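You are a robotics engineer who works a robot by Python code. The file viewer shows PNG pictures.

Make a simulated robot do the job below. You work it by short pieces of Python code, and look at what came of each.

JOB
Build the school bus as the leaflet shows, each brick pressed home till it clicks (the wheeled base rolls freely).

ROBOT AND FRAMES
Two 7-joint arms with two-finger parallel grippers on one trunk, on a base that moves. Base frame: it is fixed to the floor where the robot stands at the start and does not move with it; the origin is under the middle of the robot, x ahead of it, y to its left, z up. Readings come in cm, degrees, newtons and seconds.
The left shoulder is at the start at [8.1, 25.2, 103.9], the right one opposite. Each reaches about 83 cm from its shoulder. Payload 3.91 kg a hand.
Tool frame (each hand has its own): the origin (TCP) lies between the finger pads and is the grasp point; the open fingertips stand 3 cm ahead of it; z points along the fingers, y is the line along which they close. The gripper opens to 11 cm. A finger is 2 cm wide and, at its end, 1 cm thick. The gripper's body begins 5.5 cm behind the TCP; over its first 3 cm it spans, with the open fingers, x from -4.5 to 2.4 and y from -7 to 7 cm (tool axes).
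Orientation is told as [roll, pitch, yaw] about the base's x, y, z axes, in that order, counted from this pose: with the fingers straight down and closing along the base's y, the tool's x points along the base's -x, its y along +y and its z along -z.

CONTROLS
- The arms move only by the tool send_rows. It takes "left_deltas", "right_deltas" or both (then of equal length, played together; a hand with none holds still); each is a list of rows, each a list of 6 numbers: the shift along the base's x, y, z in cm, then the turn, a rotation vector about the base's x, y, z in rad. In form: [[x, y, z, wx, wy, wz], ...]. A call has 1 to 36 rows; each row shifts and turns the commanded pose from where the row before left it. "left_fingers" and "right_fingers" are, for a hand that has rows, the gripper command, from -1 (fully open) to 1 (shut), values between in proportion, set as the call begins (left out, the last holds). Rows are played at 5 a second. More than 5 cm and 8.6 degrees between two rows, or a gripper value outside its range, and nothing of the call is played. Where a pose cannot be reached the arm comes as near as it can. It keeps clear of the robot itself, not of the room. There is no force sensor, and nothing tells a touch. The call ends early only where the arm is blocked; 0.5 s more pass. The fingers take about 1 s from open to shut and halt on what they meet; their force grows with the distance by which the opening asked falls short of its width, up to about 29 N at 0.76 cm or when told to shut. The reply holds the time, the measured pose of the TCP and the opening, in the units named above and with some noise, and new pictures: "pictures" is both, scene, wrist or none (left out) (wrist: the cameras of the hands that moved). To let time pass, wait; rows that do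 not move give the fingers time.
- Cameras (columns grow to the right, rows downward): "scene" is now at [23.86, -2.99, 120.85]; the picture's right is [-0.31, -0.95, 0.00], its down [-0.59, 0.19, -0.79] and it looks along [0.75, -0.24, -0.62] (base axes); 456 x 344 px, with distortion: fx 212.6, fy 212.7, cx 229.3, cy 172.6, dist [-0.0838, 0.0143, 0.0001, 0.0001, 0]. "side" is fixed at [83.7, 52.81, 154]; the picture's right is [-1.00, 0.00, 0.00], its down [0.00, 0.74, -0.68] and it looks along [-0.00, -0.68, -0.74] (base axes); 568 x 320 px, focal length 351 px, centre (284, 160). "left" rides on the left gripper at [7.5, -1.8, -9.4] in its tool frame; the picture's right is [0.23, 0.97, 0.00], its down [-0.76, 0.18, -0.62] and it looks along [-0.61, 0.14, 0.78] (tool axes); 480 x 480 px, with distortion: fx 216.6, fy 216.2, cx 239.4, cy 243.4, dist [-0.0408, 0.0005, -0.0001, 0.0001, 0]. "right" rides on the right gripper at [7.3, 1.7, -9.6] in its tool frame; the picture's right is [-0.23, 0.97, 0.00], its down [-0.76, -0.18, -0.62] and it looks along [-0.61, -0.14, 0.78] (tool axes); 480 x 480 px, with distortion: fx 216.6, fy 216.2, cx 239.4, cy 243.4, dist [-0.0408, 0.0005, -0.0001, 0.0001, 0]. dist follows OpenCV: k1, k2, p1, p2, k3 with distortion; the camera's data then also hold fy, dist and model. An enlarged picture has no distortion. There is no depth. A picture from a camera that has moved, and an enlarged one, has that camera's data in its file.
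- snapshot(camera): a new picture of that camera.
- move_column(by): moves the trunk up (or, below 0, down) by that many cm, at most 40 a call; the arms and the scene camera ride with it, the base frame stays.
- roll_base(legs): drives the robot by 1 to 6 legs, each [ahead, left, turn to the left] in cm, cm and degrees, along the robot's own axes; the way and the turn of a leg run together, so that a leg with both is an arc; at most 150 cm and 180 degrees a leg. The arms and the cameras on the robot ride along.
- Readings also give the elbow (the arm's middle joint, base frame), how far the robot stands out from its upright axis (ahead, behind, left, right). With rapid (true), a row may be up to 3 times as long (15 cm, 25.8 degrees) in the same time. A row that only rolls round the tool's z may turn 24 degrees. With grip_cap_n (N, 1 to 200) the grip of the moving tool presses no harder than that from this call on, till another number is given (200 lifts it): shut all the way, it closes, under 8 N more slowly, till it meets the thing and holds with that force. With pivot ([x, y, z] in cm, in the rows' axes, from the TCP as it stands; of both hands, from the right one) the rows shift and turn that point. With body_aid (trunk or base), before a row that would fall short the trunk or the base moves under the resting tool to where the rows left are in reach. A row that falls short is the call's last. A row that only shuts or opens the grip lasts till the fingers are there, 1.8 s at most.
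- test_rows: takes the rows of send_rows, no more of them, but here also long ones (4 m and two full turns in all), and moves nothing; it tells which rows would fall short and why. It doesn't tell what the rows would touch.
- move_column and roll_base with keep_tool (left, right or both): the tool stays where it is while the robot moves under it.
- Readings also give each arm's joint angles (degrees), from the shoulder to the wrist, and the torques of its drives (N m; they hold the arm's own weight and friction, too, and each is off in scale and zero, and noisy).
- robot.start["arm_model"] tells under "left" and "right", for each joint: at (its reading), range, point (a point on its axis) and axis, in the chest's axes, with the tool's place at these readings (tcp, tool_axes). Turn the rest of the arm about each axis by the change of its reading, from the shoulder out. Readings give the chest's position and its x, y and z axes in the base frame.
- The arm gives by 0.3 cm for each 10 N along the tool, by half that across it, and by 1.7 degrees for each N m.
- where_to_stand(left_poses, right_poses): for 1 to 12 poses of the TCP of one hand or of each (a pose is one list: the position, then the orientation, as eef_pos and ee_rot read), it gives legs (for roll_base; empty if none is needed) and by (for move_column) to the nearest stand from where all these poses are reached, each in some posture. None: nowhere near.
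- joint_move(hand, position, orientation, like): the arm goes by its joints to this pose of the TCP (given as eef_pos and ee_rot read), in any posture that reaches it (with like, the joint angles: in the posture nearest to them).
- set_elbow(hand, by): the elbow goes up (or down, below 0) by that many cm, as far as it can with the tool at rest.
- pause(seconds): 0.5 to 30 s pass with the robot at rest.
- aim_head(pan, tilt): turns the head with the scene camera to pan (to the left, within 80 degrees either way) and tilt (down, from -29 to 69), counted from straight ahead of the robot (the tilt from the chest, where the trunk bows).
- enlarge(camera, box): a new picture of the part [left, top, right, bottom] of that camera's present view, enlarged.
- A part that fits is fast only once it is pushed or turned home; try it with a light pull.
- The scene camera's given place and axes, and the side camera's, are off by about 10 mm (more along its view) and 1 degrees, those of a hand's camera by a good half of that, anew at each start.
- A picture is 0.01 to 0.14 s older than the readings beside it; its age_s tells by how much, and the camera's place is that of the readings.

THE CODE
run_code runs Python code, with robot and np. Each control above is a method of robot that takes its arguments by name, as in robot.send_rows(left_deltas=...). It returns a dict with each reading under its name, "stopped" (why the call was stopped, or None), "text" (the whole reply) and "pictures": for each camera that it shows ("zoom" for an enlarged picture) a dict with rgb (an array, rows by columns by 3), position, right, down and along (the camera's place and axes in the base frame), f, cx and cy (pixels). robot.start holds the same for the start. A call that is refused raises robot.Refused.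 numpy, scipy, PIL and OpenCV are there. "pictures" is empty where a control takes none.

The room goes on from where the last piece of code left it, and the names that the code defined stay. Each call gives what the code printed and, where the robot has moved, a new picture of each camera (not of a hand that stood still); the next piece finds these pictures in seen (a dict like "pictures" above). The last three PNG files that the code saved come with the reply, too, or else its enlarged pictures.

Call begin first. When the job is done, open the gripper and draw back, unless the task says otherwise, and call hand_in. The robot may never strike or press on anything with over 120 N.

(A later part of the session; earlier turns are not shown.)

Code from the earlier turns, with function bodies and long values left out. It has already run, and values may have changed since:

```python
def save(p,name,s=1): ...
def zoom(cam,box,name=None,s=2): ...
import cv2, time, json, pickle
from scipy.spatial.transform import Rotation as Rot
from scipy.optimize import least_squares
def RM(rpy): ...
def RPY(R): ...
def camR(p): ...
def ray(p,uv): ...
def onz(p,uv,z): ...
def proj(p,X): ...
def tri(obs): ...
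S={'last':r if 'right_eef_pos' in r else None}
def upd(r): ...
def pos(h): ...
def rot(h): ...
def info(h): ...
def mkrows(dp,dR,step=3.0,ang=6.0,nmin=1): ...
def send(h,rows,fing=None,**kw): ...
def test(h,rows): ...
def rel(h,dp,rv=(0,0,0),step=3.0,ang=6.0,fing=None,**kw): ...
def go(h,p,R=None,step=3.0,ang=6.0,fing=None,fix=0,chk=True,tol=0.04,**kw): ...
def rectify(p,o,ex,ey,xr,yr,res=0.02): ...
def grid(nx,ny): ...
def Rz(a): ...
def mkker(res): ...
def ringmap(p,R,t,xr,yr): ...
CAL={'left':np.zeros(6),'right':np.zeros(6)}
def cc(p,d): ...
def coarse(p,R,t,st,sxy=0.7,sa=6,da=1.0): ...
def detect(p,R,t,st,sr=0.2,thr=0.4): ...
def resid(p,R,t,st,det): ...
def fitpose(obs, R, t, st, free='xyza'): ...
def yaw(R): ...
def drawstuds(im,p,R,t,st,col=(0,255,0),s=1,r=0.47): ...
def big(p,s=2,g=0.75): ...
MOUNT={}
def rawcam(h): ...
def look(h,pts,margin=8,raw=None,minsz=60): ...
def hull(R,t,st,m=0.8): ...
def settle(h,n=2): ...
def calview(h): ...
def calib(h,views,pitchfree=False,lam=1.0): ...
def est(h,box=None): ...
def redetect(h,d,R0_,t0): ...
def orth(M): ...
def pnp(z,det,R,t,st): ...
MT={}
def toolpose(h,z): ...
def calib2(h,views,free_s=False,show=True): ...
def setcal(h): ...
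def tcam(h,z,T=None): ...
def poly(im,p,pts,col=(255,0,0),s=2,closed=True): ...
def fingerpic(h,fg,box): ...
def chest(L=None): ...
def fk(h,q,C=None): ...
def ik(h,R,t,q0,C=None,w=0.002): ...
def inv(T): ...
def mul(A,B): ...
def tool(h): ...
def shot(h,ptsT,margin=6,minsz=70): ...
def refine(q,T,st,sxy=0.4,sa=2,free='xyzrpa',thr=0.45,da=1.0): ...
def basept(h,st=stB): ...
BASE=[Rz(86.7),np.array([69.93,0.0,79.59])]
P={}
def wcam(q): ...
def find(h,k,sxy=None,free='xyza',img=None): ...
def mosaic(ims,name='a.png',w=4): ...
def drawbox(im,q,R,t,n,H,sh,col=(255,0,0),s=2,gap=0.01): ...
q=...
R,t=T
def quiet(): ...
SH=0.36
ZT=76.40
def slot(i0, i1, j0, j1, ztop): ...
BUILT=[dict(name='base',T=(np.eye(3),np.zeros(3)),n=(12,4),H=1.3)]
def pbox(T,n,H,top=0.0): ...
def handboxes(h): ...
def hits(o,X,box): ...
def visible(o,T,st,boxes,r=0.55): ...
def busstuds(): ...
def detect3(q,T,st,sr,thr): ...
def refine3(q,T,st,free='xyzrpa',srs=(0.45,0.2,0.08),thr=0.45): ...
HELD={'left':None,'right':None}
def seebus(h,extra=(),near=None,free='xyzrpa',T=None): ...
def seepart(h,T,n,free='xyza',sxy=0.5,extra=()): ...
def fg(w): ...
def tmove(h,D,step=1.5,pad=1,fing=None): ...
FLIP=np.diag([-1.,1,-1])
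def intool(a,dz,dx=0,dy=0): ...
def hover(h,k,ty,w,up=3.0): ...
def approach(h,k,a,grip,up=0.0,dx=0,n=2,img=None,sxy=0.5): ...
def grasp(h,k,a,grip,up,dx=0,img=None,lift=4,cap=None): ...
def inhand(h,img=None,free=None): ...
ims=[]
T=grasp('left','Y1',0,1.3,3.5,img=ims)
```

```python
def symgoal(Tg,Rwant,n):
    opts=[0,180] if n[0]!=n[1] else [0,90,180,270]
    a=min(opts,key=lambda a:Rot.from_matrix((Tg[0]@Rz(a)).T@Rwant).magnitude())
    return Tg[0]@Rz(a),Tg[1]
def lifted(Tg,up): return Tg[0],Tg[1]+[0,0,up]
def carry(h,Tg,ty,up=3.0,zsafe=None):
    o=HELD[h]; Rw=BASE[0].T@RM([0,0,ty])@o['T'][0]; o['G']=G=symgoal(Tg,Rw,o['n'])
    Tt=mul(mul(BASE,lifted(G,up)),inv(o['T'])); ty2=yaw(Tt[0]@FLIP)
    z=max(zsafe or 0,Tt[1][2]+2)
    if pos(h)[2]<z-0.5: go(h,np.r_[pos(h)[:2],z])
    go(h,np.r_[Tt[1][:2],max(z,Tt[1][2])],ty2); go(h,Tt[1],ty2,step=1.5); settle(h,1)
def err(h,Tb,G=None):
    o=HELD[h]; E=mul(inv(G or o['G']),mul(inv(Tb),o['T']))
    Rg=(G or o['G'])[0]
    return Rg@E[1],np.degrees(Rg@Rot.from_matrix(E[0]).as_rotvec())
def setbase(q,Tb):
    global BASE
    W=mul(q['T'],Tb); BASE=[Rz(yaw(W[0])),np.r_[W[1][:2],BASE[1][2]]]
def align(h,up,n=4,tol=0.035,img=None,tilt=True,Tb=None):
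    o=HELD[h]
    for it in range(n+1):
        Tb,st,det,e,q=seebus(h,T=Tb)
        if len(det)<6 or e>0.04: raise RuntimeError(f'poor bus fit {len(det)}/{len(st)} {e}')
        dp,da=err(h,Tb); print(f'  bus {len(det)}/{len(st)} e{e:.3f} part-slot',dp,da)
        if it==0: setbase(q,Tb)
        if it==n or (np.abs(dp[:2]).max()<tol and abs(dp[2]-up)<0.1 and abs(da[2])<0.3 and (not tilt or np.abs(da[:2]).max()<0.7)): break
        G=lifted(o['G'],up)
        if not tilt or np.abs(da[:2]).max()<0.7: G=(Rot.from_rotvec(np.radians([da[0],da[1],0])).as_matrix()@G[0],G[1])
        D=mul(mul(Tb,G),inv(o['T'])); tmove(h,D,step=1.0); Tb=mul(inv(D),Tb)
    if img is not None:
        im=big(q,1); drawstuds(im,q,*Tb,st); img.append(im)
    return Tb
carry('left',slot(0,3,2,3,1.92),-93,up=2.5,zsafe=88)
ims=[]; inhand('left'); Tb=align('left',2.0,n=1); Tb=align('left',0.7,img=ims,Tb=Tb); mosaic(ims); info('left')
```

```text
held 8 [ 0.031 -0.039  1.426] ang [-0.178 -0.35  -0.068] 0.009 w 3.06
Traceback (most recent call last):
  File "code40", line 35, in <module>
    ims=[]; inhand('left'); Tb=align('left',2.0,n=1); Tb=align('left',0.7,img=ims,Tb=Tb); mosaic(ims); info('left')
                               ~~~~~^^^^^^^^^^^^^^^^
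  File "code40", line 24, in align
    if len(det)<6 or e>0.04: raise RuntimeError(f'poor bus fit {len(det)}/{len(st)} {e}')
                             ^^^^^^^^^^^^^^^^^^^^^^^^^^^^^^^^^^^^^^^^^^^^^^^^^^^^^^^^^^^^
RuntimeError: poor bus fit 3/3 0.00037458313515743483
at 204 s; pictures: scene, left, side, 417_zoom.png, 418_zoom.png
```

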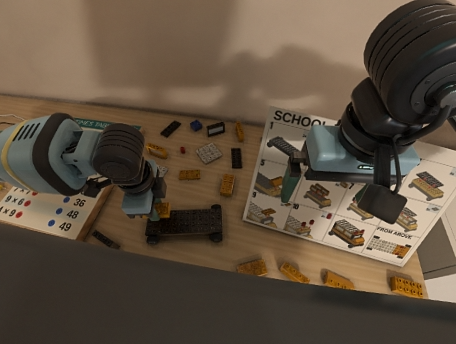

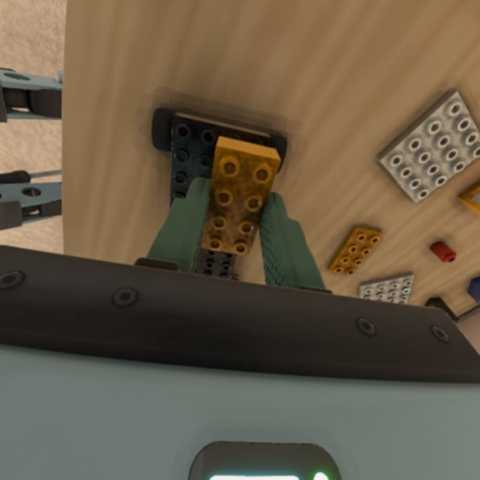

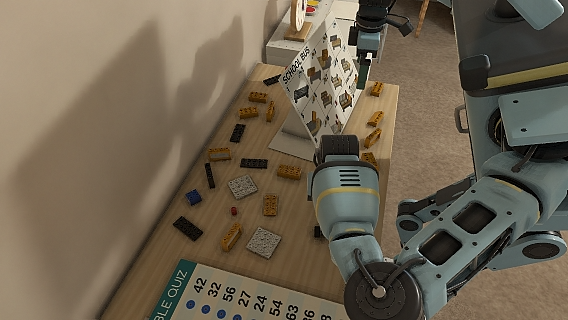

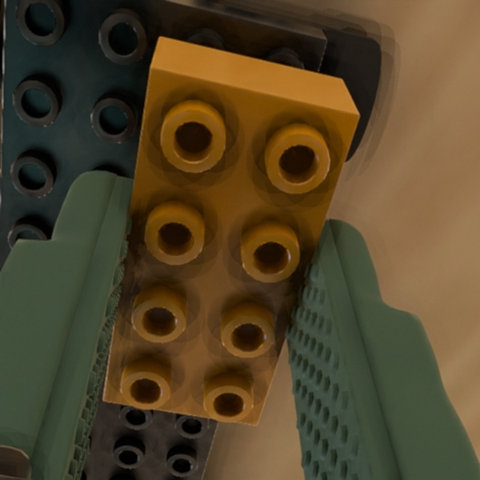

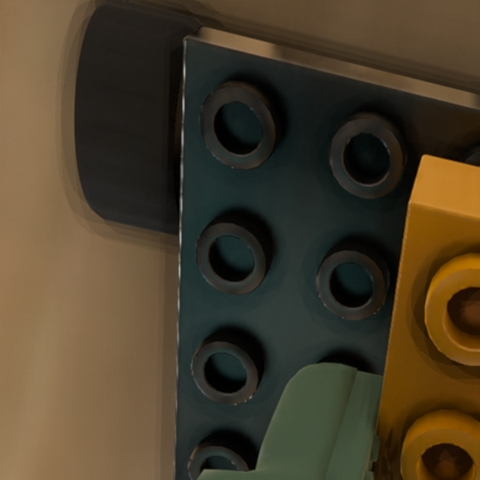

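```python
def handboxes(h):
    w=S['last'][h+'_grip_width']; I=np.eye(3); o=[]
    for s in (1,-1):
        o.append((I,np.array([0,s*(w/2+.47),1.5]),np.array([1.0,.48,1.5])))
        o.append((I,np.array([0,s*(w/2+.65),-2.6]),np.array([1.0,.7,3.0])))
    return o
EDGE={'left':((0,245),(420,305)),'right':((100,322),(440,283))}
def inview(h,X):
    uv=proj(tcam(h,MOUNT[h]),X); (a,b),(c,d)=EDGE[h]
    return (uv.min(1)>4)&(uv.max(1)<476)&(uv[:,1]<b+(uv[:,0]-a)*(d-b)/(c-a))
def visible2(h,T,st,boxes,r=0.47):
    ok=visible(MT[h][1],T,st,boxes,r)
    for d in ([r,0,0],[-r,0,0],[0,r,0],[0,-r,0]): ok&=inview(h,T[1]+(st+d)@T[0].T)
    return ok
def fitp(q,det,T0,st,sig):
    sig=np.array(sig,float); sig[3:]=np.radians(sig[3:]); c=T0[1]+T0[0]@st[[d[0] for d in det]].mean(0)
    def mk(u):
        dR=Rot.from_rotvec(u[3:]).as_matrix(); return dR@T0[0],c+dR@(T0[1]-c)+u[:3]
    s=least_squares(lambda u:np.r_[resid(q,*mk(u),st,det),0.012*u/sig],np.zeros(6),loss='soft_l1',f_scale=0.015)
    return mk(s.x),float(np.sqrt(np.mean(s.fun[:-6]**2)))
def refinep(q,T0,st,sig,srs=(0.45,0.2,0.08),thr=0.45):
    T=T0; e=9
    for sr in srs:
        det=detect3(q,T,st,sr,thr)
        if len(det)<1: return T,det,9
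        T,e=fitp(q,det,T0,st,sig)
    return T,det,e
def seebus(h,extra=(),T=None,sig=(1,1,.15,.25,.25,.6)):
    Tw=mul(inv(tool(h)),BASE)
    if T is None: T=Tw
    else:  # keep position prediction, take tilt from the readings
        a=yaw(Tw[0].T@T[0]); Rn=Tw[0]@Rz(a); c=inv(T)[1]; c[2]=0; T=(Rn,T[1]+T[0]@c-Rn@c)
    st=busstuds()
    boxes=handboxes(h)+[pbox(mul(T,b['T']),b['n'],b['H']) for b in BUILT]+list(extra)
    if HELD[h]: boxes.append(pbox(HELD[h]['T'],HELD[h]['n'],HELD[h]['H'],-0.2))
    st=st[visible2(h,T,st,boxes)]
    if len(st)==0: return T,st,[],9,None
    pts=np.vstack([T[1]+(st+d)@T[0].T for d in ([.9,.9,0],[-.9,-.9,0],[.9,-.9,0],[-.9,.9,0])])
    q=shot(h,pts); T,det,e=refinep(q,T,st,sig)
    return T,st,det,e,q
def seepart(h,T,n,free='xyza',sxy=0.5,extra=(),sig=None):
    st=grid(*n); q=shot(h,hull(*T,st,1.3)); st=st[visible2(h,T,st,handboxes(h)+list(extra),0.35)]
    R,t=T
    if sxy: R,t,_=coarse(q,R,t,st,sxy=sxy,sa=3 if len(st)>1 else 0)
    if sig is None: sig=(1,1,.5 if len(st)>1 else .05,*((3,3) if 'r' in free and 'p' in free else (3,.1) if 'r' in free else (.1,3) if 'p' in free else (.1,.1)),5)
    T,det,e=refinep(q,(R,t),st,sig,srs=(0.25,0.15,0.08))
    return T,st,det,e,q
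def align(h,up,n=4,tol=0.035,img=None,tilt=True,Tb=None,minn=3):
    o=HELD[h]
    for it in range(n+1):
        Tb,st,det,e,q=seebus(h,T=Tb)
        if len(det)<minn or e>0.04: raise RuntimeError(f'poor bus fit {len(det)}/{len(st)} {e}')
        dp,da=err(h,Tb); print(f'  bus {len(det)}/{len(st)} e{e:.3f} part-slot',dp,da)
        if it==0: setbase(q,Tb)
        if it==n or (np.abs(dp[:2]).max()<tol and abs(dp[2]-up)<0.1 and abs(da[2])<0.3 and (not tilt or np.abs(da[:2]).max()<0.7)): break
        G=lifted(o['G'],up)
        if not tilt or np.abs(da[:2]).max()<0.7: G=(Rot.from_rotvec(np.radians([da[0],da[1],0])).as_matrix()@G[0],G[1])
        D=mul(mul(Tb,G),inv(o['T'])); tmove(h,D,step=1.0); Tb=mul(inv(D),Tb)
    if img is not None:
        im=big(q,1); drawstuds(im,q,*Tb,st); img.append(im)
    return Tb
ims=[]; Tb=align('left',2.0,n=1,img=ims); Tb=align('left',0.7,img=ims,Tb=Tb); mosaic(ims); info('left')
```

```text
bus 6/6 e0.004 part-slot [-0.062  0.029  2.657] [ 0.242  0.465 -0.015]
  bus 9/9 e0.005 part-slot [0.038 0.034 2.03 ] [ 0.24   0.443 -0.009]
  bus 9/9 e0.005 part-slot [0.038 0.033 2.035] [ 0.239  0.423 -0.013]
  bus 6/6 e0.012 part-slot [-0.045 -0.029  0.628] [ 0.22   0.341 -0.045]
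  bus 6/6 e0.005 part-slot [0.064 0.058 0.615] [ 0.298  0.294 -0.096]
  bus 6/6 e0.006 part-slot [0.03  0.082 0.73 ] [ 0.275  0.318 -0.063]
  bus 6/6 e0.004 part-slot [ 0.036 -0.131  0.726] [ 0.287  0.327 -0.006]
left pos [72.17, 6.36, 83.58] rot [-0.2, 0.1, -93.2] w 3.06 q [90.2, 54.2, -85.9, 128.6, 68.3, -86.4, -2.9] elb [69.26, 37.11, 105.63] stopped None
at 207 s; pictures: scene, left, side, a.png
```

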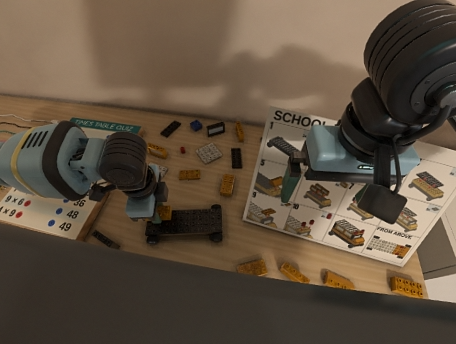

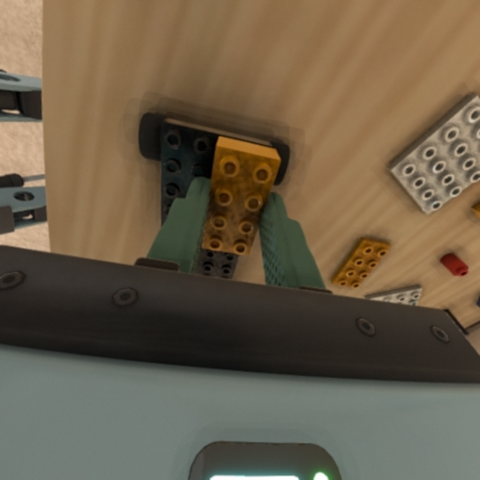

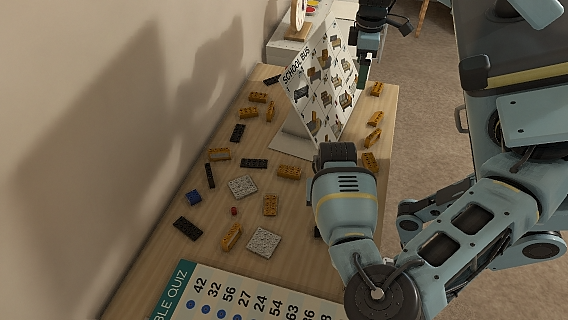

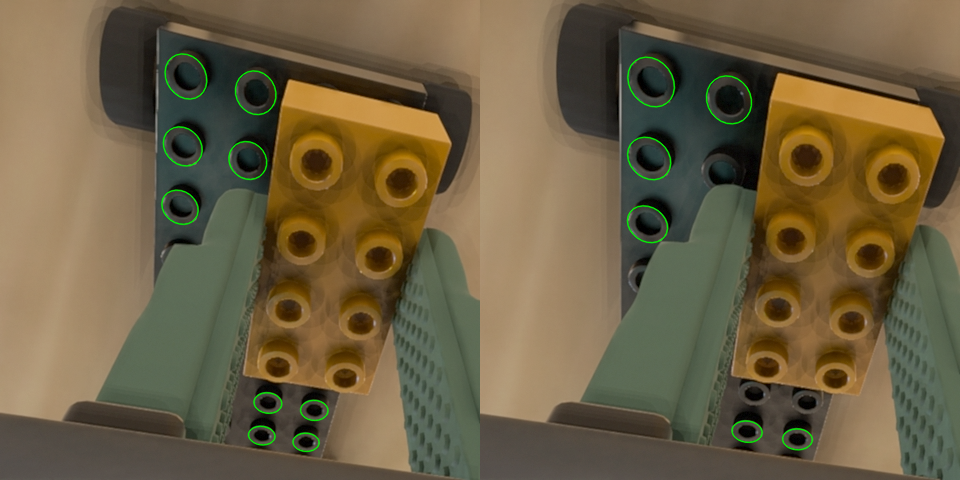

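```python
def obs(h,tag=''):
    global Tb
    Tb,st,det,e,q=seebus(h,T=Tb); dp,da=err(h,Tb); print(tag,len(det),dp,da,'t',S['last']['time_s']); return dp,da
def bmove(h,d,pad=1,step=1.0):
    global Tb
    d=np.array(d,float); w=BASE[0]@d; send(h,mkrows(w,np.zeros(3),step)+[[0]*6]*pad); Tb=(Tb[0],Tb[1]-rot(h).T@w)
obs('left','now')
for i in range(3): settle('left',3); obs('left','wait')
for i in range(4): bmove('left',[0,0.04,0]); obs('left','+.04')
for i in range(2): settle('left',3); obs('left','wait')
for i in range(3): bmove('left',[0,-0.04,0]); obs('left','-.04')
quiet()
```

```text
now 6 [ 0.038 -0.128  0.721] [0.246 0.367 0.013] t 206.8
wait 6 [ 0.021 -0.119  0.741] [ 0.273  0.353 -0.032] t 207.5
wait 6 [ 0.018 -0.114  0.734] [ 0.272  0.343 -0.035] t 208.2
wait 6 [ 0.023 -0.117  0.735] [ 0.275  0.352 -0.001] t 208.9
+.04 6 [-0.08  -0.108  0.729] [ 0.256  0.349 -0.067] t 209.4
+.04 6 [-0.    -0.007  0.748] [0.19  0.238 0.374] t 210.3
+.04 6 [-0.016 -0.01   0.731] [0.191 0.239 0.413] t 210.7
+.04 6 [-0.02  -0.013  0.743] [0.184 0.217 0.4  ] t 211.2
wait 6 [-0.022 -0.015  0.741] [0.204 0.235 0.389] t 211.9
wait 6 [-0.017 -0.013  0.736] [0.16  0.268 0.39 ] t 212.6
-.04 6 [-0.017 -0.015  0.739] [0.192 0.245 0.41 ] t 213.1
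-.04 6 [-0.019 -0.016  0.739] [0.194 0.241 0.408] t 213.6
-.04 6 [-0.019 -0.014  0.74 ] [0.196 0.237 0.411] t 214.1
at 214 s; pictures: scene, side
```

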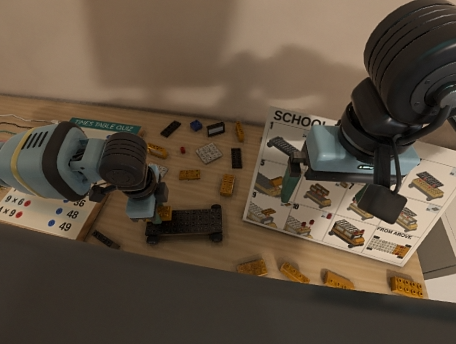

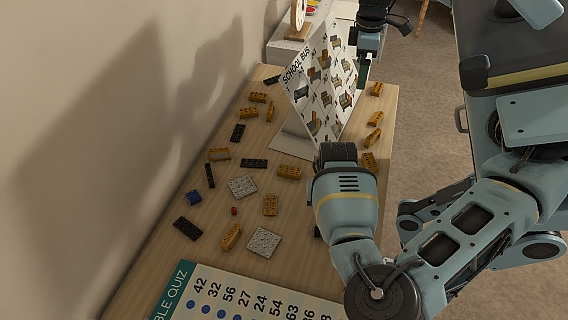

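```python
def step(h,dz,lat=(0,0),held=True):
    bmove(h,[lat[0],lat[1],dz]); 
    if held:
        o=HELD[h]; T,st,det,e,q=seepart(h,o['T'],o['n'],free='xyzrpa',sxy=0)
        if len(det)>=3 and e<0.03: o['T']=T
    L=S['last']; obs(h,f"{dz:+.2f} hz{HELD[h]['T'][1][2]:.2f} tq{L[h+'_joint torques'][0]:.1f},{L[h+'_joint torques'][2]:.1f} z{L[h+'_eef_pos'][2]}")
for i in range(6): step('left',-0.15)
quiet()
```

```text
-0.15 hz1.43 tq12.4,8.2 z83.55 6 [-0.02  -0.128  0.618] [0.32  0.287 0.406] t 214.6
-0.15 hz1.42 tq12.3,8.2 z83.33 7 [-0.027 -0.014  0.483] [0.107 0.054 0.408] t 215.2
-0.15 hz1.42 tq12.2,8.0 z83.33 6 [-0.02  -0.086  0.4  ] [0.122 0.13  0.436] t 215.7
-0.15 hz1.42 tq10.9,6.6 z83.32 6 [-0.012 -0.089  0.372] [0.227 0.454 0.424] t 216.2
-0.15 hz1.42 tq9.1,5.4 z83.22 6 [-0.008 -0.08   0.369] [0.049 0.574 0.481] t 216.7
-0.15 hz1.42 tq8.8,4.7 z83.22 6 [-0.002 -0.085  0.379] [0.096 0.556 0.476] t 217.2
at 217 s; pictures: scene, left, side
```

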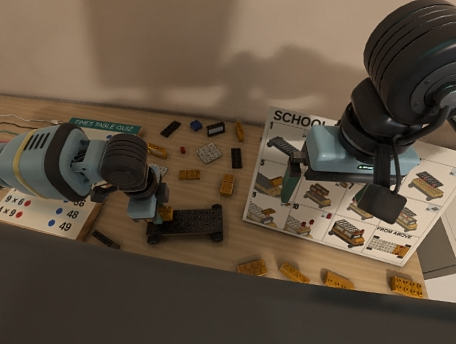

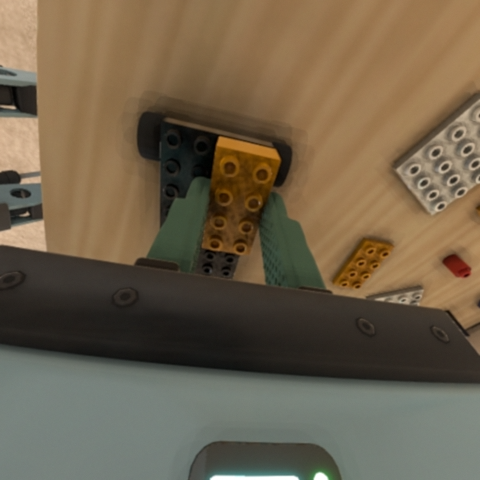

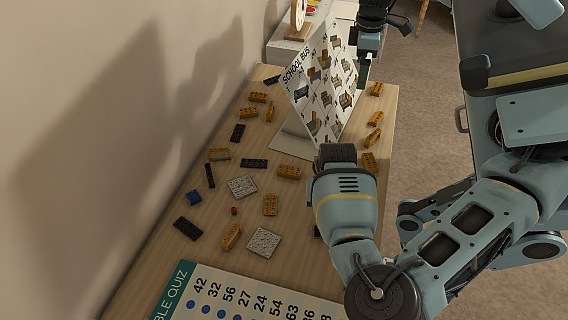

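```python
step('left',0.3); step('left',0.15)
send('left',[[0,0,0,0,0,np.radians(-0.4)],[0]*6]); obs('left','yaw')
step('left',0,(0,0.08))
quiet()
```

```text
+0.30 hz1.42 tq10.1,6.4 z83.22 6 [-0.001 -0.092  0.395] [0.273 0.478 0.452] t 217.7
+0.15 hz1.42 tq11.7,7.4 z83.23 6 [-0.009 -0.092  0.395] [0.285 0.333 0.435] t 218.4
yaw 6 [-0.017 -0.11   0.382] [ 0.264  0.427 -0.05 ] t 219.0
+0.00 hz1.42 tq11.9,7.4 z83.17 6 [-0.012 -0.03   0.345] [ 0.298  0.173 -0.094] t 219.5
at 220 s; pictures: scene, side
```

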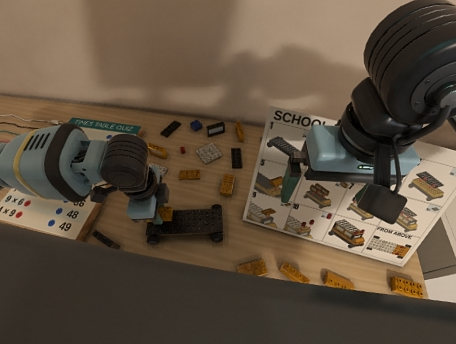

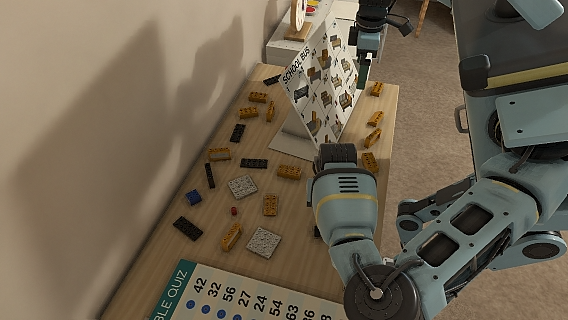

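```python
for i in range(5): step('left',-0.15)
quiet()
```

```text
-0.15 hz1.42 tq10.3,6.5 z83.15 6 [-0.01  -0.016  0.305] [ 0.015  0.368 -0.126] t 220.0
-0.15 hz1.42 tq9.8,5.9 z83.14 6 [-0.009 -0.014  0.284] [ 0.003  0.462 -0.128] t 220.5
-0.15 hz1.42 tq7.7,4.9 z83.12 6 [-0.008 -0.014  0.271] [-0.006  0.457 -0.158] t 221.0
-0.15 hz1.42 tq8.4,4.6 z83.12 6 [-0.008 -0.014  0.272] [-0.019  0.463 -0.148] t 221.6
-0.15 hz1.42 tq7.6,3.5 z83.18 6 [-0.008 -0.012  0.259] [-0.121  0.475 -0.158] t 222.1
at 222 s; pictures: scene, side
```

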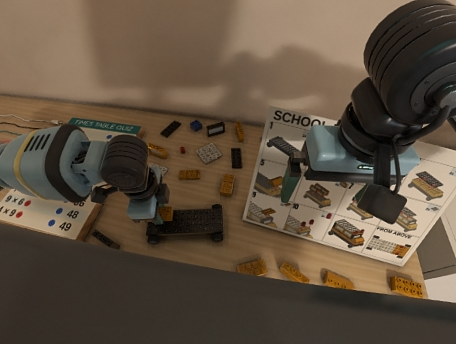

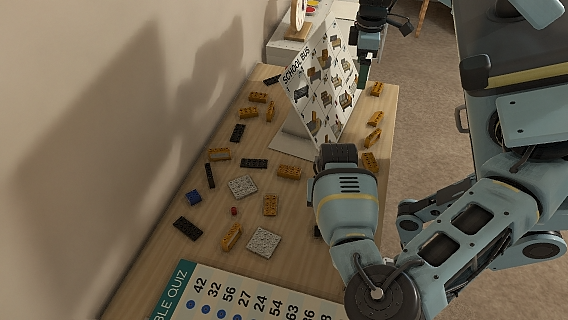

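```python
def jacz(h):
    q=np.array(S['last'][h+'_joint angles']); t0=fk(h,q)[1]
    return np.array([(fk(h,q+np.eye(7)[i]*0.1)[1]-t0)/100/np.radians(0.1) for i in range(7)])
TQ0={'left':np.array(S['last']['left_joint torques'])}; TQ0['left'][[0,2]]=12.3,8.2
def tare(h): TQ0[h]=np.array(S['last'][h+'_joint torques'])
def force(h):
    J=jacz(h)[:4,2]; d=(np.array(S['last'][h+'_joint torques'])-TQ0[h])[:4]; return -float(J@d/(J@J))
def step(h,dz,lat=(0,0),held=True):
    bmove(h,[lat[0],lat[1],dz]); 
    if held:
        o=HELD[h]; T,st,det,e,q=seepart(h,o['T'],o['n'],free='xyzrpa',sxy=0)
        if len(det)>=3 and e<0.03: o['T']=T
    L=S['last']; return obs(h,f"{dz:+.2f} hz{HELD[h]['T'][1][2]:.2f} F{force(h):.0f} z{L[h+'_eef_pos'][2]}")
print(jacz('left')[:,2])
for i in range(6):
    dp,da=step('left',-0.15)
    if dp[2]<0.05: break
quiet()
```

```text
[ 0.307 -0.016  0.267  0.117 -0.     0.001  0.   ]
-0.15 hz1.42 F18 z83.17 6 [-0.009 -0.006  0.238] [-0.252  0.532 -0.158] t 222.6
-0.15 hz1.42 F18 z83.14 6 [-0.006 -0.009  0.227] [-0.168  0.491 -0.186] t 223.1
-0.15 hz1.41 F19 z82.78 6 [-0.007 -0.011 -0.022] [-0.126  0.52  -0.202] t 223.6
at 224 s; pictures: scene, left, side
```

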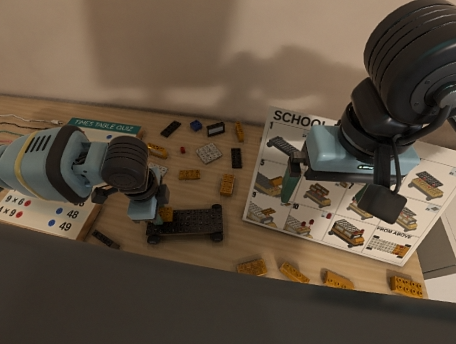

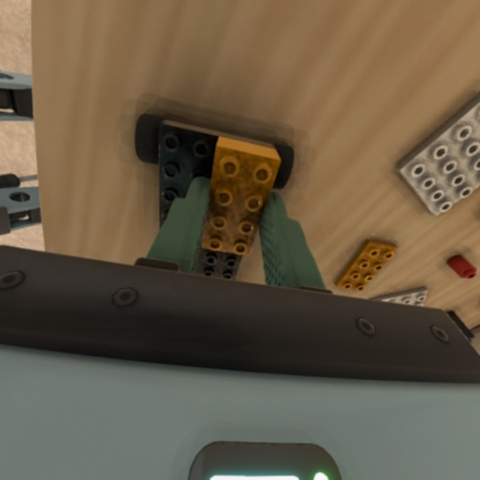

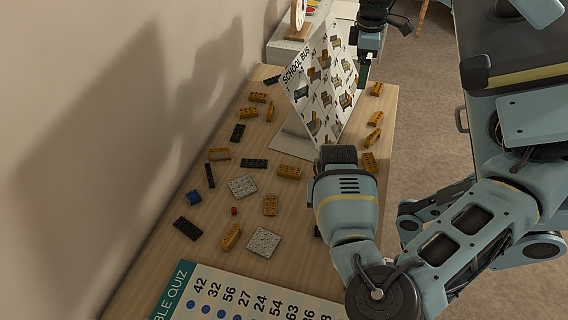

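```python
step('left',-0.2)
step('left',0.6); step('left',0.45)
def release(h,w,up=5):
    global Tb
    send(h,[[0]*6]*3,fg(w)); o=HELD[h]; HELD[h]=None
    bmove(h,[0,0,up],step=1.0); return o
def checkpart(h,o,img=None):
    global Tb
    Tb,st,det,e,q=seebus(h,T=Tb,extra=[pbox(mul(Tb,o['G']),o['n'],o['H'],0.3)]); setbase(q,Tb)
    boxes=[pbox(mul(Tb,b['T']),b['n'],b['H']) for b in BUILT]
    T,st2,det2,e2,q2=seepart(h,mul(Tb,lifted(o['G'],0.1)),o['n'],free='xyzrpa' if min(o['n'])>1 else 'xyza',sxy=0.4,extra=boxes)
    E=mul(inv(o['G']),mul(inv(Tb),T)); Rg=o['G'][0]; dp=Rg@E[1]; da=np.degrees(Rg@Rot.from_matrix(E[0]).as_rotvec())
    print(f"  check {o['name']} bus {len(det)}/{len(st)} e{e:.3f} part {len(det2)} e{e2:.3f}",dp,da,'BASE',BASE[1],round(yaw(BASE[0]),2))
    if img is not None: im=big(q2,1); drawstuds(im,q2,*T,st2); img.append(im)
    return dp,da
def commit(o): BUILT.append(dict(name=o['name'],T=o['G'],n=o['n'],H=o['H']))
o=release('left',5.0); send('left',[[0]*6]*4,-1); ims=[]; checkpart('left',o,ims)
sc=robot.snapshot(camera='scene')['pictures']['scene']; u=proj(sc,[71,6,80])[0]
z=zoom('scene',[int(u[0]-40),int(u[1]-30),int(u[0]+40),int(u[1]+30)]); ims.append(cv2.resize(big(z,1),(640,480))); save(np.hstack(ims),'a.png')
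```

```text
-0.20 hz1.42 F21 z82.8 6 [-0.011 -0.005 -0.046] [-0.104  0.687 -0.162] t 224.3
+0.60 hz1.42 F6 z82.88 6 [-0.001 -0.011 -0.014] [-0.168  0.549 -0.152] t 224.8
+0.45 hz1.42 F-2 z82.89 7 [-0.004 -0.018 -0.032] [ 0.136  0.652 -0.189] t 225.9
  check Y1 bus 27/30 e0.004 part 8 e0.003 [ 0.008 -0.003 -0.027] [-0.111 -0.187  0.023] BASE [69.92  -0.056 79.59 ] 86.82
at 230 s; pictures: scene, left, side, a.png
```

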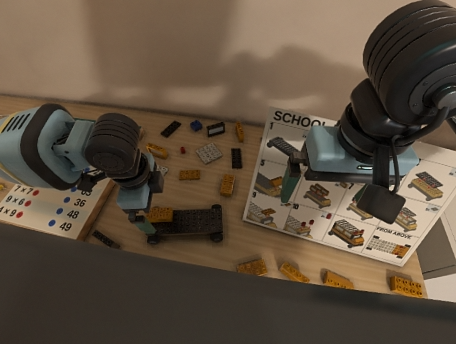

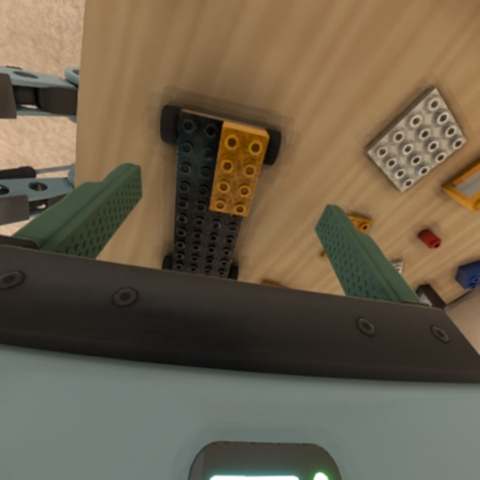

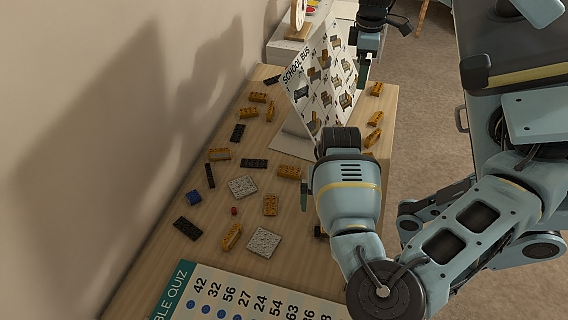

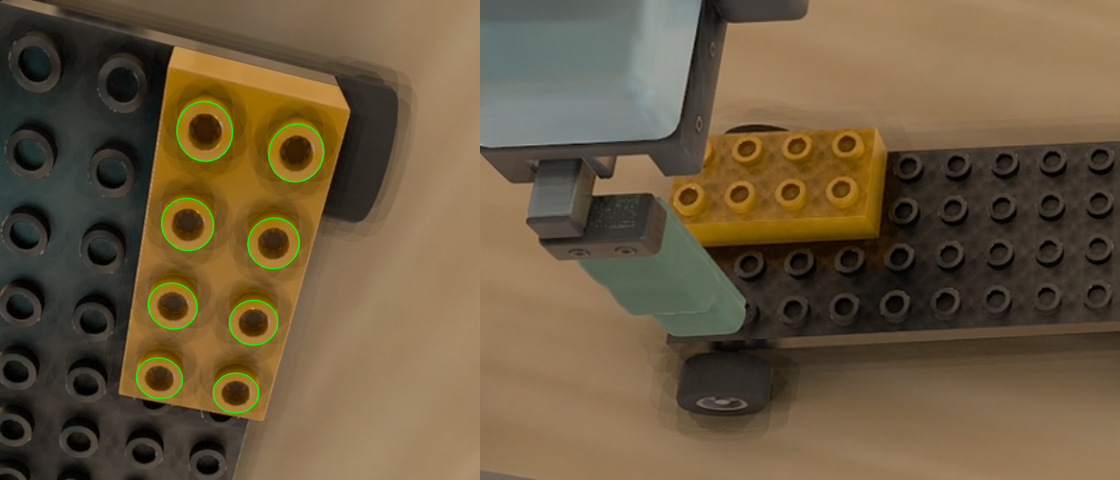

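```python
commit(o)
go('left',[74,4,97],-100); settle('left'); 
za=zoom('left',[0,100,480,330]); za=cc(za,CAL['left'])
go('left',[84,3,100],-106,fing=fg(8)); settle('left',4)
zb=cc(zoom('left',[0,100,480,330]),CAL['left'])
save(np.hstack([big(za,1.5),big(zb,1.5)]),'a.png')
sd=robot.snapshot(camera='side')['pictures']['side']; sc=robot.snapshot(camera='scene')['pictures']['scene']; print(proj(sd,pos('left')),proj(sc,pos('left'))); info('left')
```

```text
[[282.903 159.454]] [[158.513 125.277]]
left pos [83.74, 2.84, 99.96] rot [0.0, -0.2, -105.9] w 8.02 q [109.3, 44.7, -74.6, 106.4, 88.7, -101.7, -29.1] elb [73.88, 31.4, 112.54] stopped None
at 234 s; pictures: scene, left, side, a.png
```

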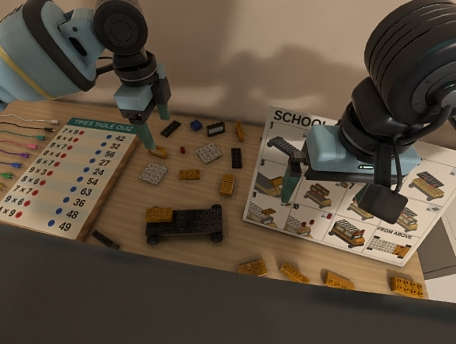

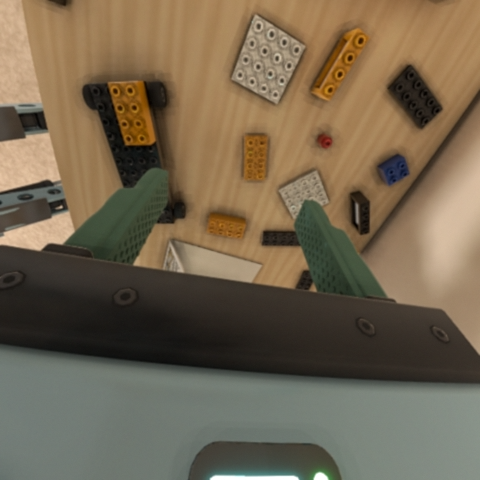

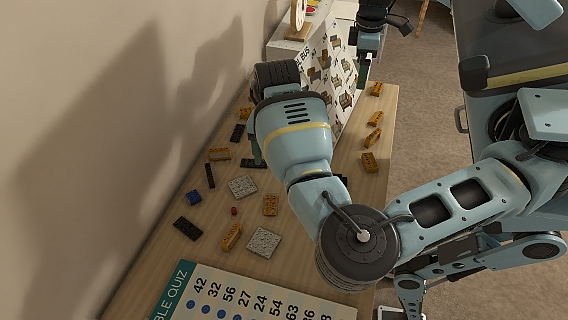

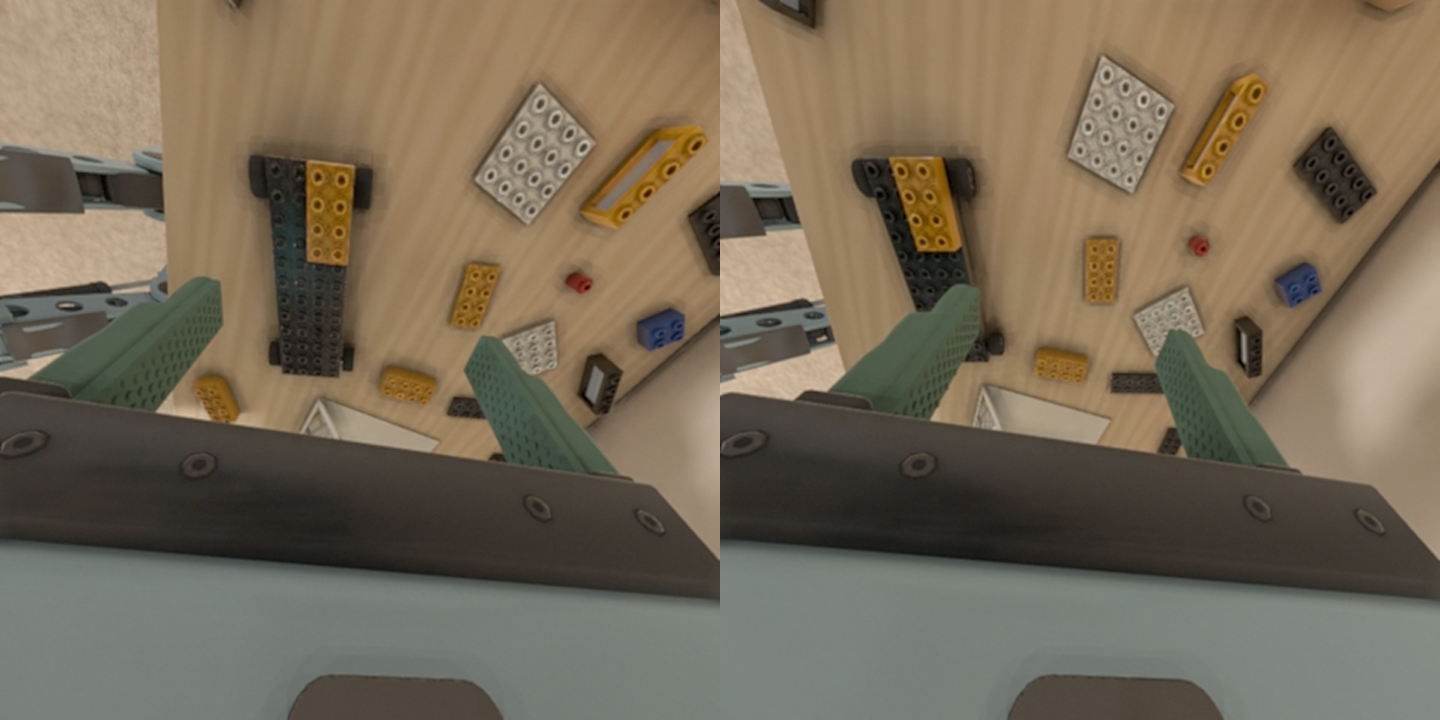

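```python
go('left',[86,0,110],-20,fing=-1); go('left',[86,-10,110],-20); settle('left'); 
za=cc(zoom('left',[0,0,300,300]),CAL['left'])
go('left',[95,-15,110],-45); settle('left')
zb=cc(zoom('left',[0,0,300,300]),CAL['left']); info('left')
save(np.hstack([big(za,1.5),big(zb,1.5)]),'a.png')
```

```text
left pos [94.99, -15.04, 109.99] rot [0.0, 0.1, -45.0] w 10.99 q [126.7, 0.4, -83.6, 35.6, 91.4, -103.0, 6.6] elb [73.98, 6.15, 121.88] stopped None
at 241 s; pictures: scene, left, side, a.png
```

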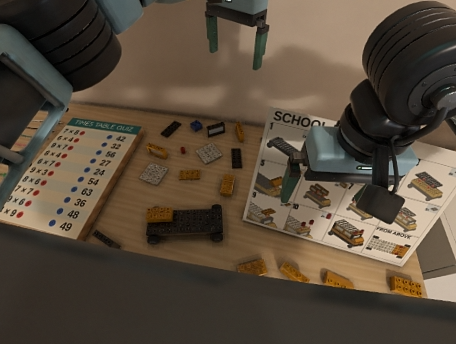

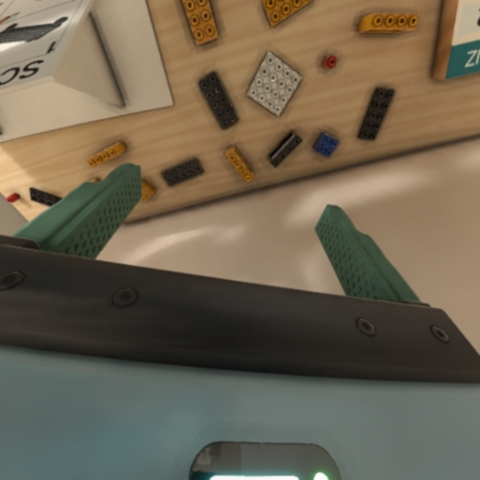

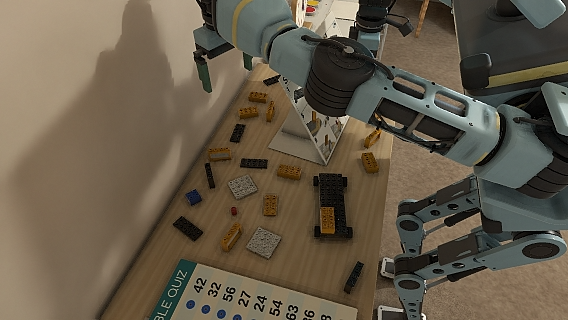

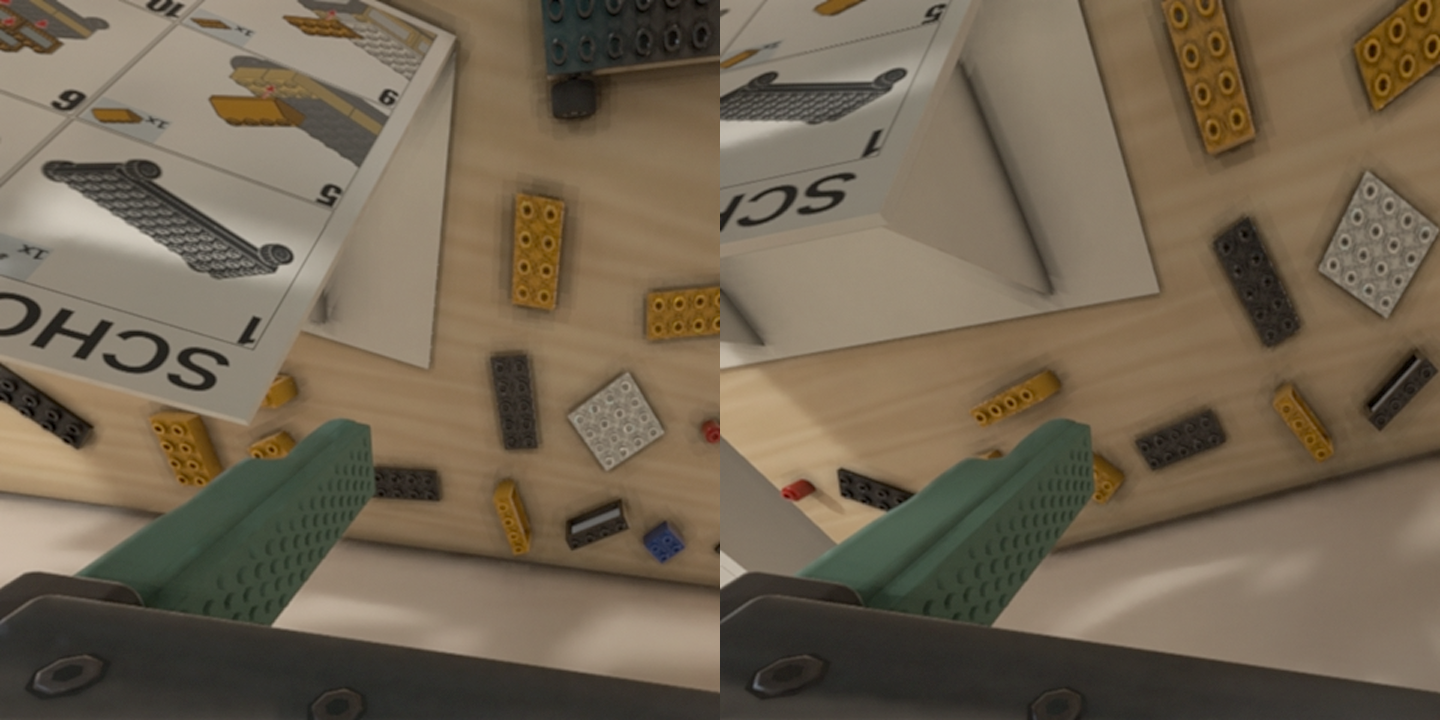

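```python
LT=tri([(za,np.array((250,421))/1.5),(zb,np.array((164,222))/1.5)]); LB=onz(za,np.array((459,37))/1.5,76.6)
LF=onz(za,np.array((429,368))/1.5,76.6); print(LT,LB,LF,onz(zb,np.array((439,293))/1.5,76.6),onz(zb,np.array((0,367))/1.5,76.6))
print('strut',onz(zb,np.array((332,294))/1.5,76.6),onz(zb,np.array((44,345))/1.5,76.6))
e1=onz(za,np.array([(0,494),(719,588)])/1.5,ZT); e2=onz(zb,np.array([(340,548),(719,452)])/1.5,ZT); print(e1,e2)
pr_=robot.snapshot(camera='right')['pictures']['right']; pr_=cc(pr_,CAL['right'])
print('leaf bottom',onz(pr_,[(317,154),(62,150)],76.8))
ims=[]
for k in ('K1','KW2','W2','K3','W3','K4','R2','blue'):
    try:
        R,t,det,q=find('left',k,img=ims,free='xya'); P[k]['t'][:2]=t[:2]; P[k]['yaw']=yaw(R)
    except Exception as ex: print(k,ex)
mosaic(ims)
```

```text
[ 83.488 -21.425 102.079] [ 69.718 -14.741  76.6  ] [ 87.019 -22.674  76.6  ] [ 87.283 -22.988  76.6  ] [ 71.218 -57.751  76.6  ]
strut [ 82.861 -30.005  76.6  ] [ 72.462 -52.748  76.6  ]
[[ 92.418 -69.043  76.4  ]
 [114.319   2.779  76.4  ]] [[ 98.734 -48.617  76.4  ]
 [111.049  -9.557  76.4  ]]
leaf bottom [[ 69.526 -14.661  76.8  ]
 [ 52.245 -53.145  76.8  ]]
K1 10 / 10 [106.968   5.576  77.4  ] -38.0 e 0.023
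KW2 4 / 4 [103.172 -10.437  80.6  ] -73.6 e 0.011
W2 4 / 4 [101.208 -18.539  80.6  ] 5.2 e 0.013
K3 10 / 10 [ 96.822 -29.342  77.4  ] 78.3 e 0.019
W3 4 / 4 [ 86.387 -37.842  80.6  ] 78.9 e 0.015
K4 6 / 10 [ 85.265 -58.03   77.4  ] 31.2 e 0.02
R2 1 / 1 [ 80.26  -63.606  78.68 ] 0.0 e 0
blue 4 / 4 [106.824  -3.648  78.68 ] -55.5 e 0.008
at 241 s; pictures: a.png
```

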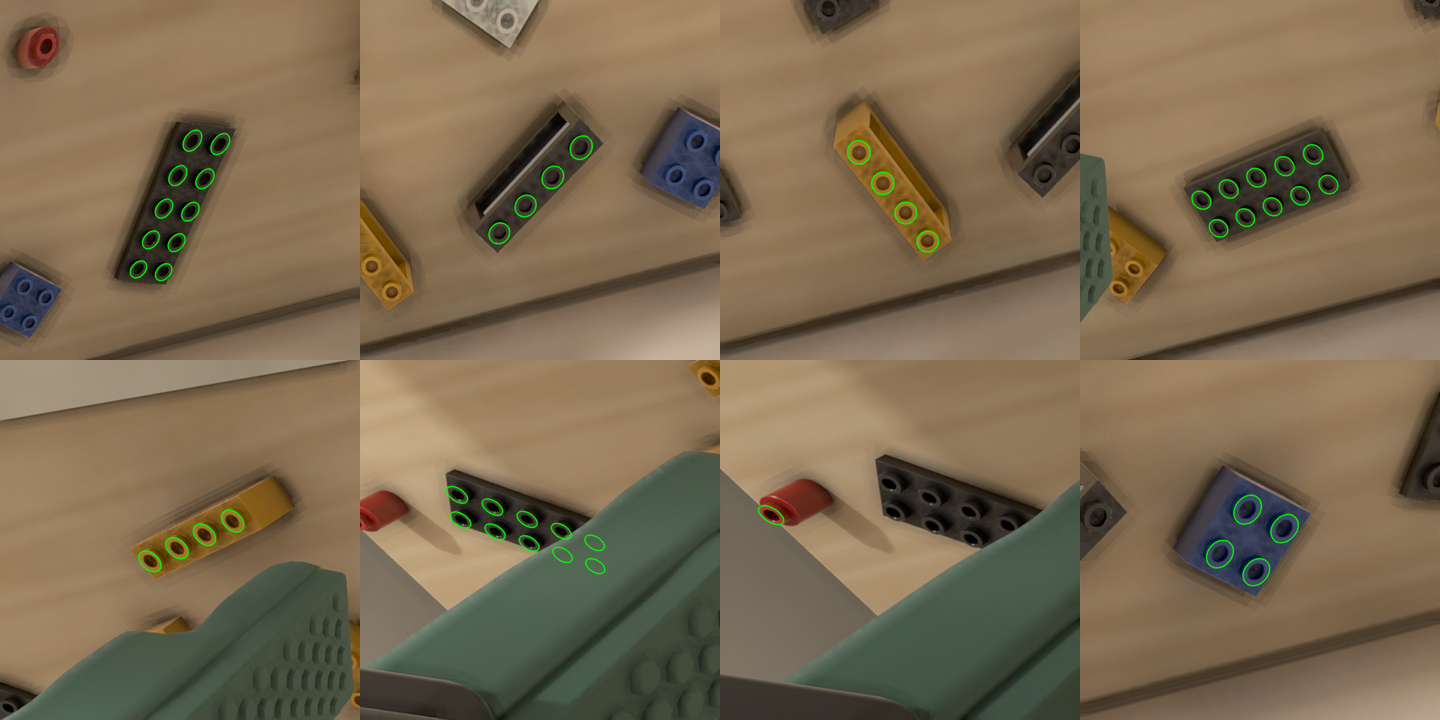

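```python
go('left',[85,5,108],-20); go('left',[76,5,101],0,fing=fg(5)); 
upd(robot.aim_head(pan=25,tilt=25))
def gridpic(h,axis):
    settle(h,2); sc=robot.snapshot(camera='scene')['pictures']['scene']; R,t=tool(h)
    u=proj(sc,t+[0,0,11])[0]; z=zoom('scene',[int(u[0]-75),int(u[1]-75),int(u[0]+75),int(u[1]+75)])
    # rectified on the vertical plane through the tool axis
    ex=R[:,axis]; 
    im=rectify(z,t,ex,[0,0,-1],(-13,13),(-27,5),0.04); im=(255*(im/255.)**.7).astype(np.uint8)
    for a in range(-12,13,2):
        x=int((a+13)/.04); cv2.line(im,(x,0),(x,im.shape[0]),(255,255,0) if a%10 else (255,0,0),1); cv2.putText(im,str(a),(x+2,12),0,.4,(0,0,0))
    for b in range(-26,5,2):
        y=int((b+27)/.04); cv2.line(im,(0,y),(14,y),(255,255,0),1); cv2.putText(im,str(b),(16,y+4),0,.4,(0,0,0))
    return im
sc=robot.snapshot(camera='scene')['pictures']['scene']; v=pos('left')-sc['position']; az=np.degrees(np.arctan2(v[1],v[0])); print(az,sc['position'])
go('left',[76,5,101],az); a=gridpic('left',1)
go('left',[76,5,101],az-90); b=gridpic('left',0); save(np.hstack([a,b]),'a.png'); info('left')
```

```text
23.657622818577988 [ 51.54  -5.84 135.54]
left pos [76.1, 4.89, 100.83] rot [0.1, -0.3, -66.1] w 4.98 q [115.3, 52.1, -81.3, 124.2, 94.9, -97.0, 22.0] elb [72.14, 35.31, 116.01] stopped None
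at 251 s; pictures: scene, left, side, a.png
```

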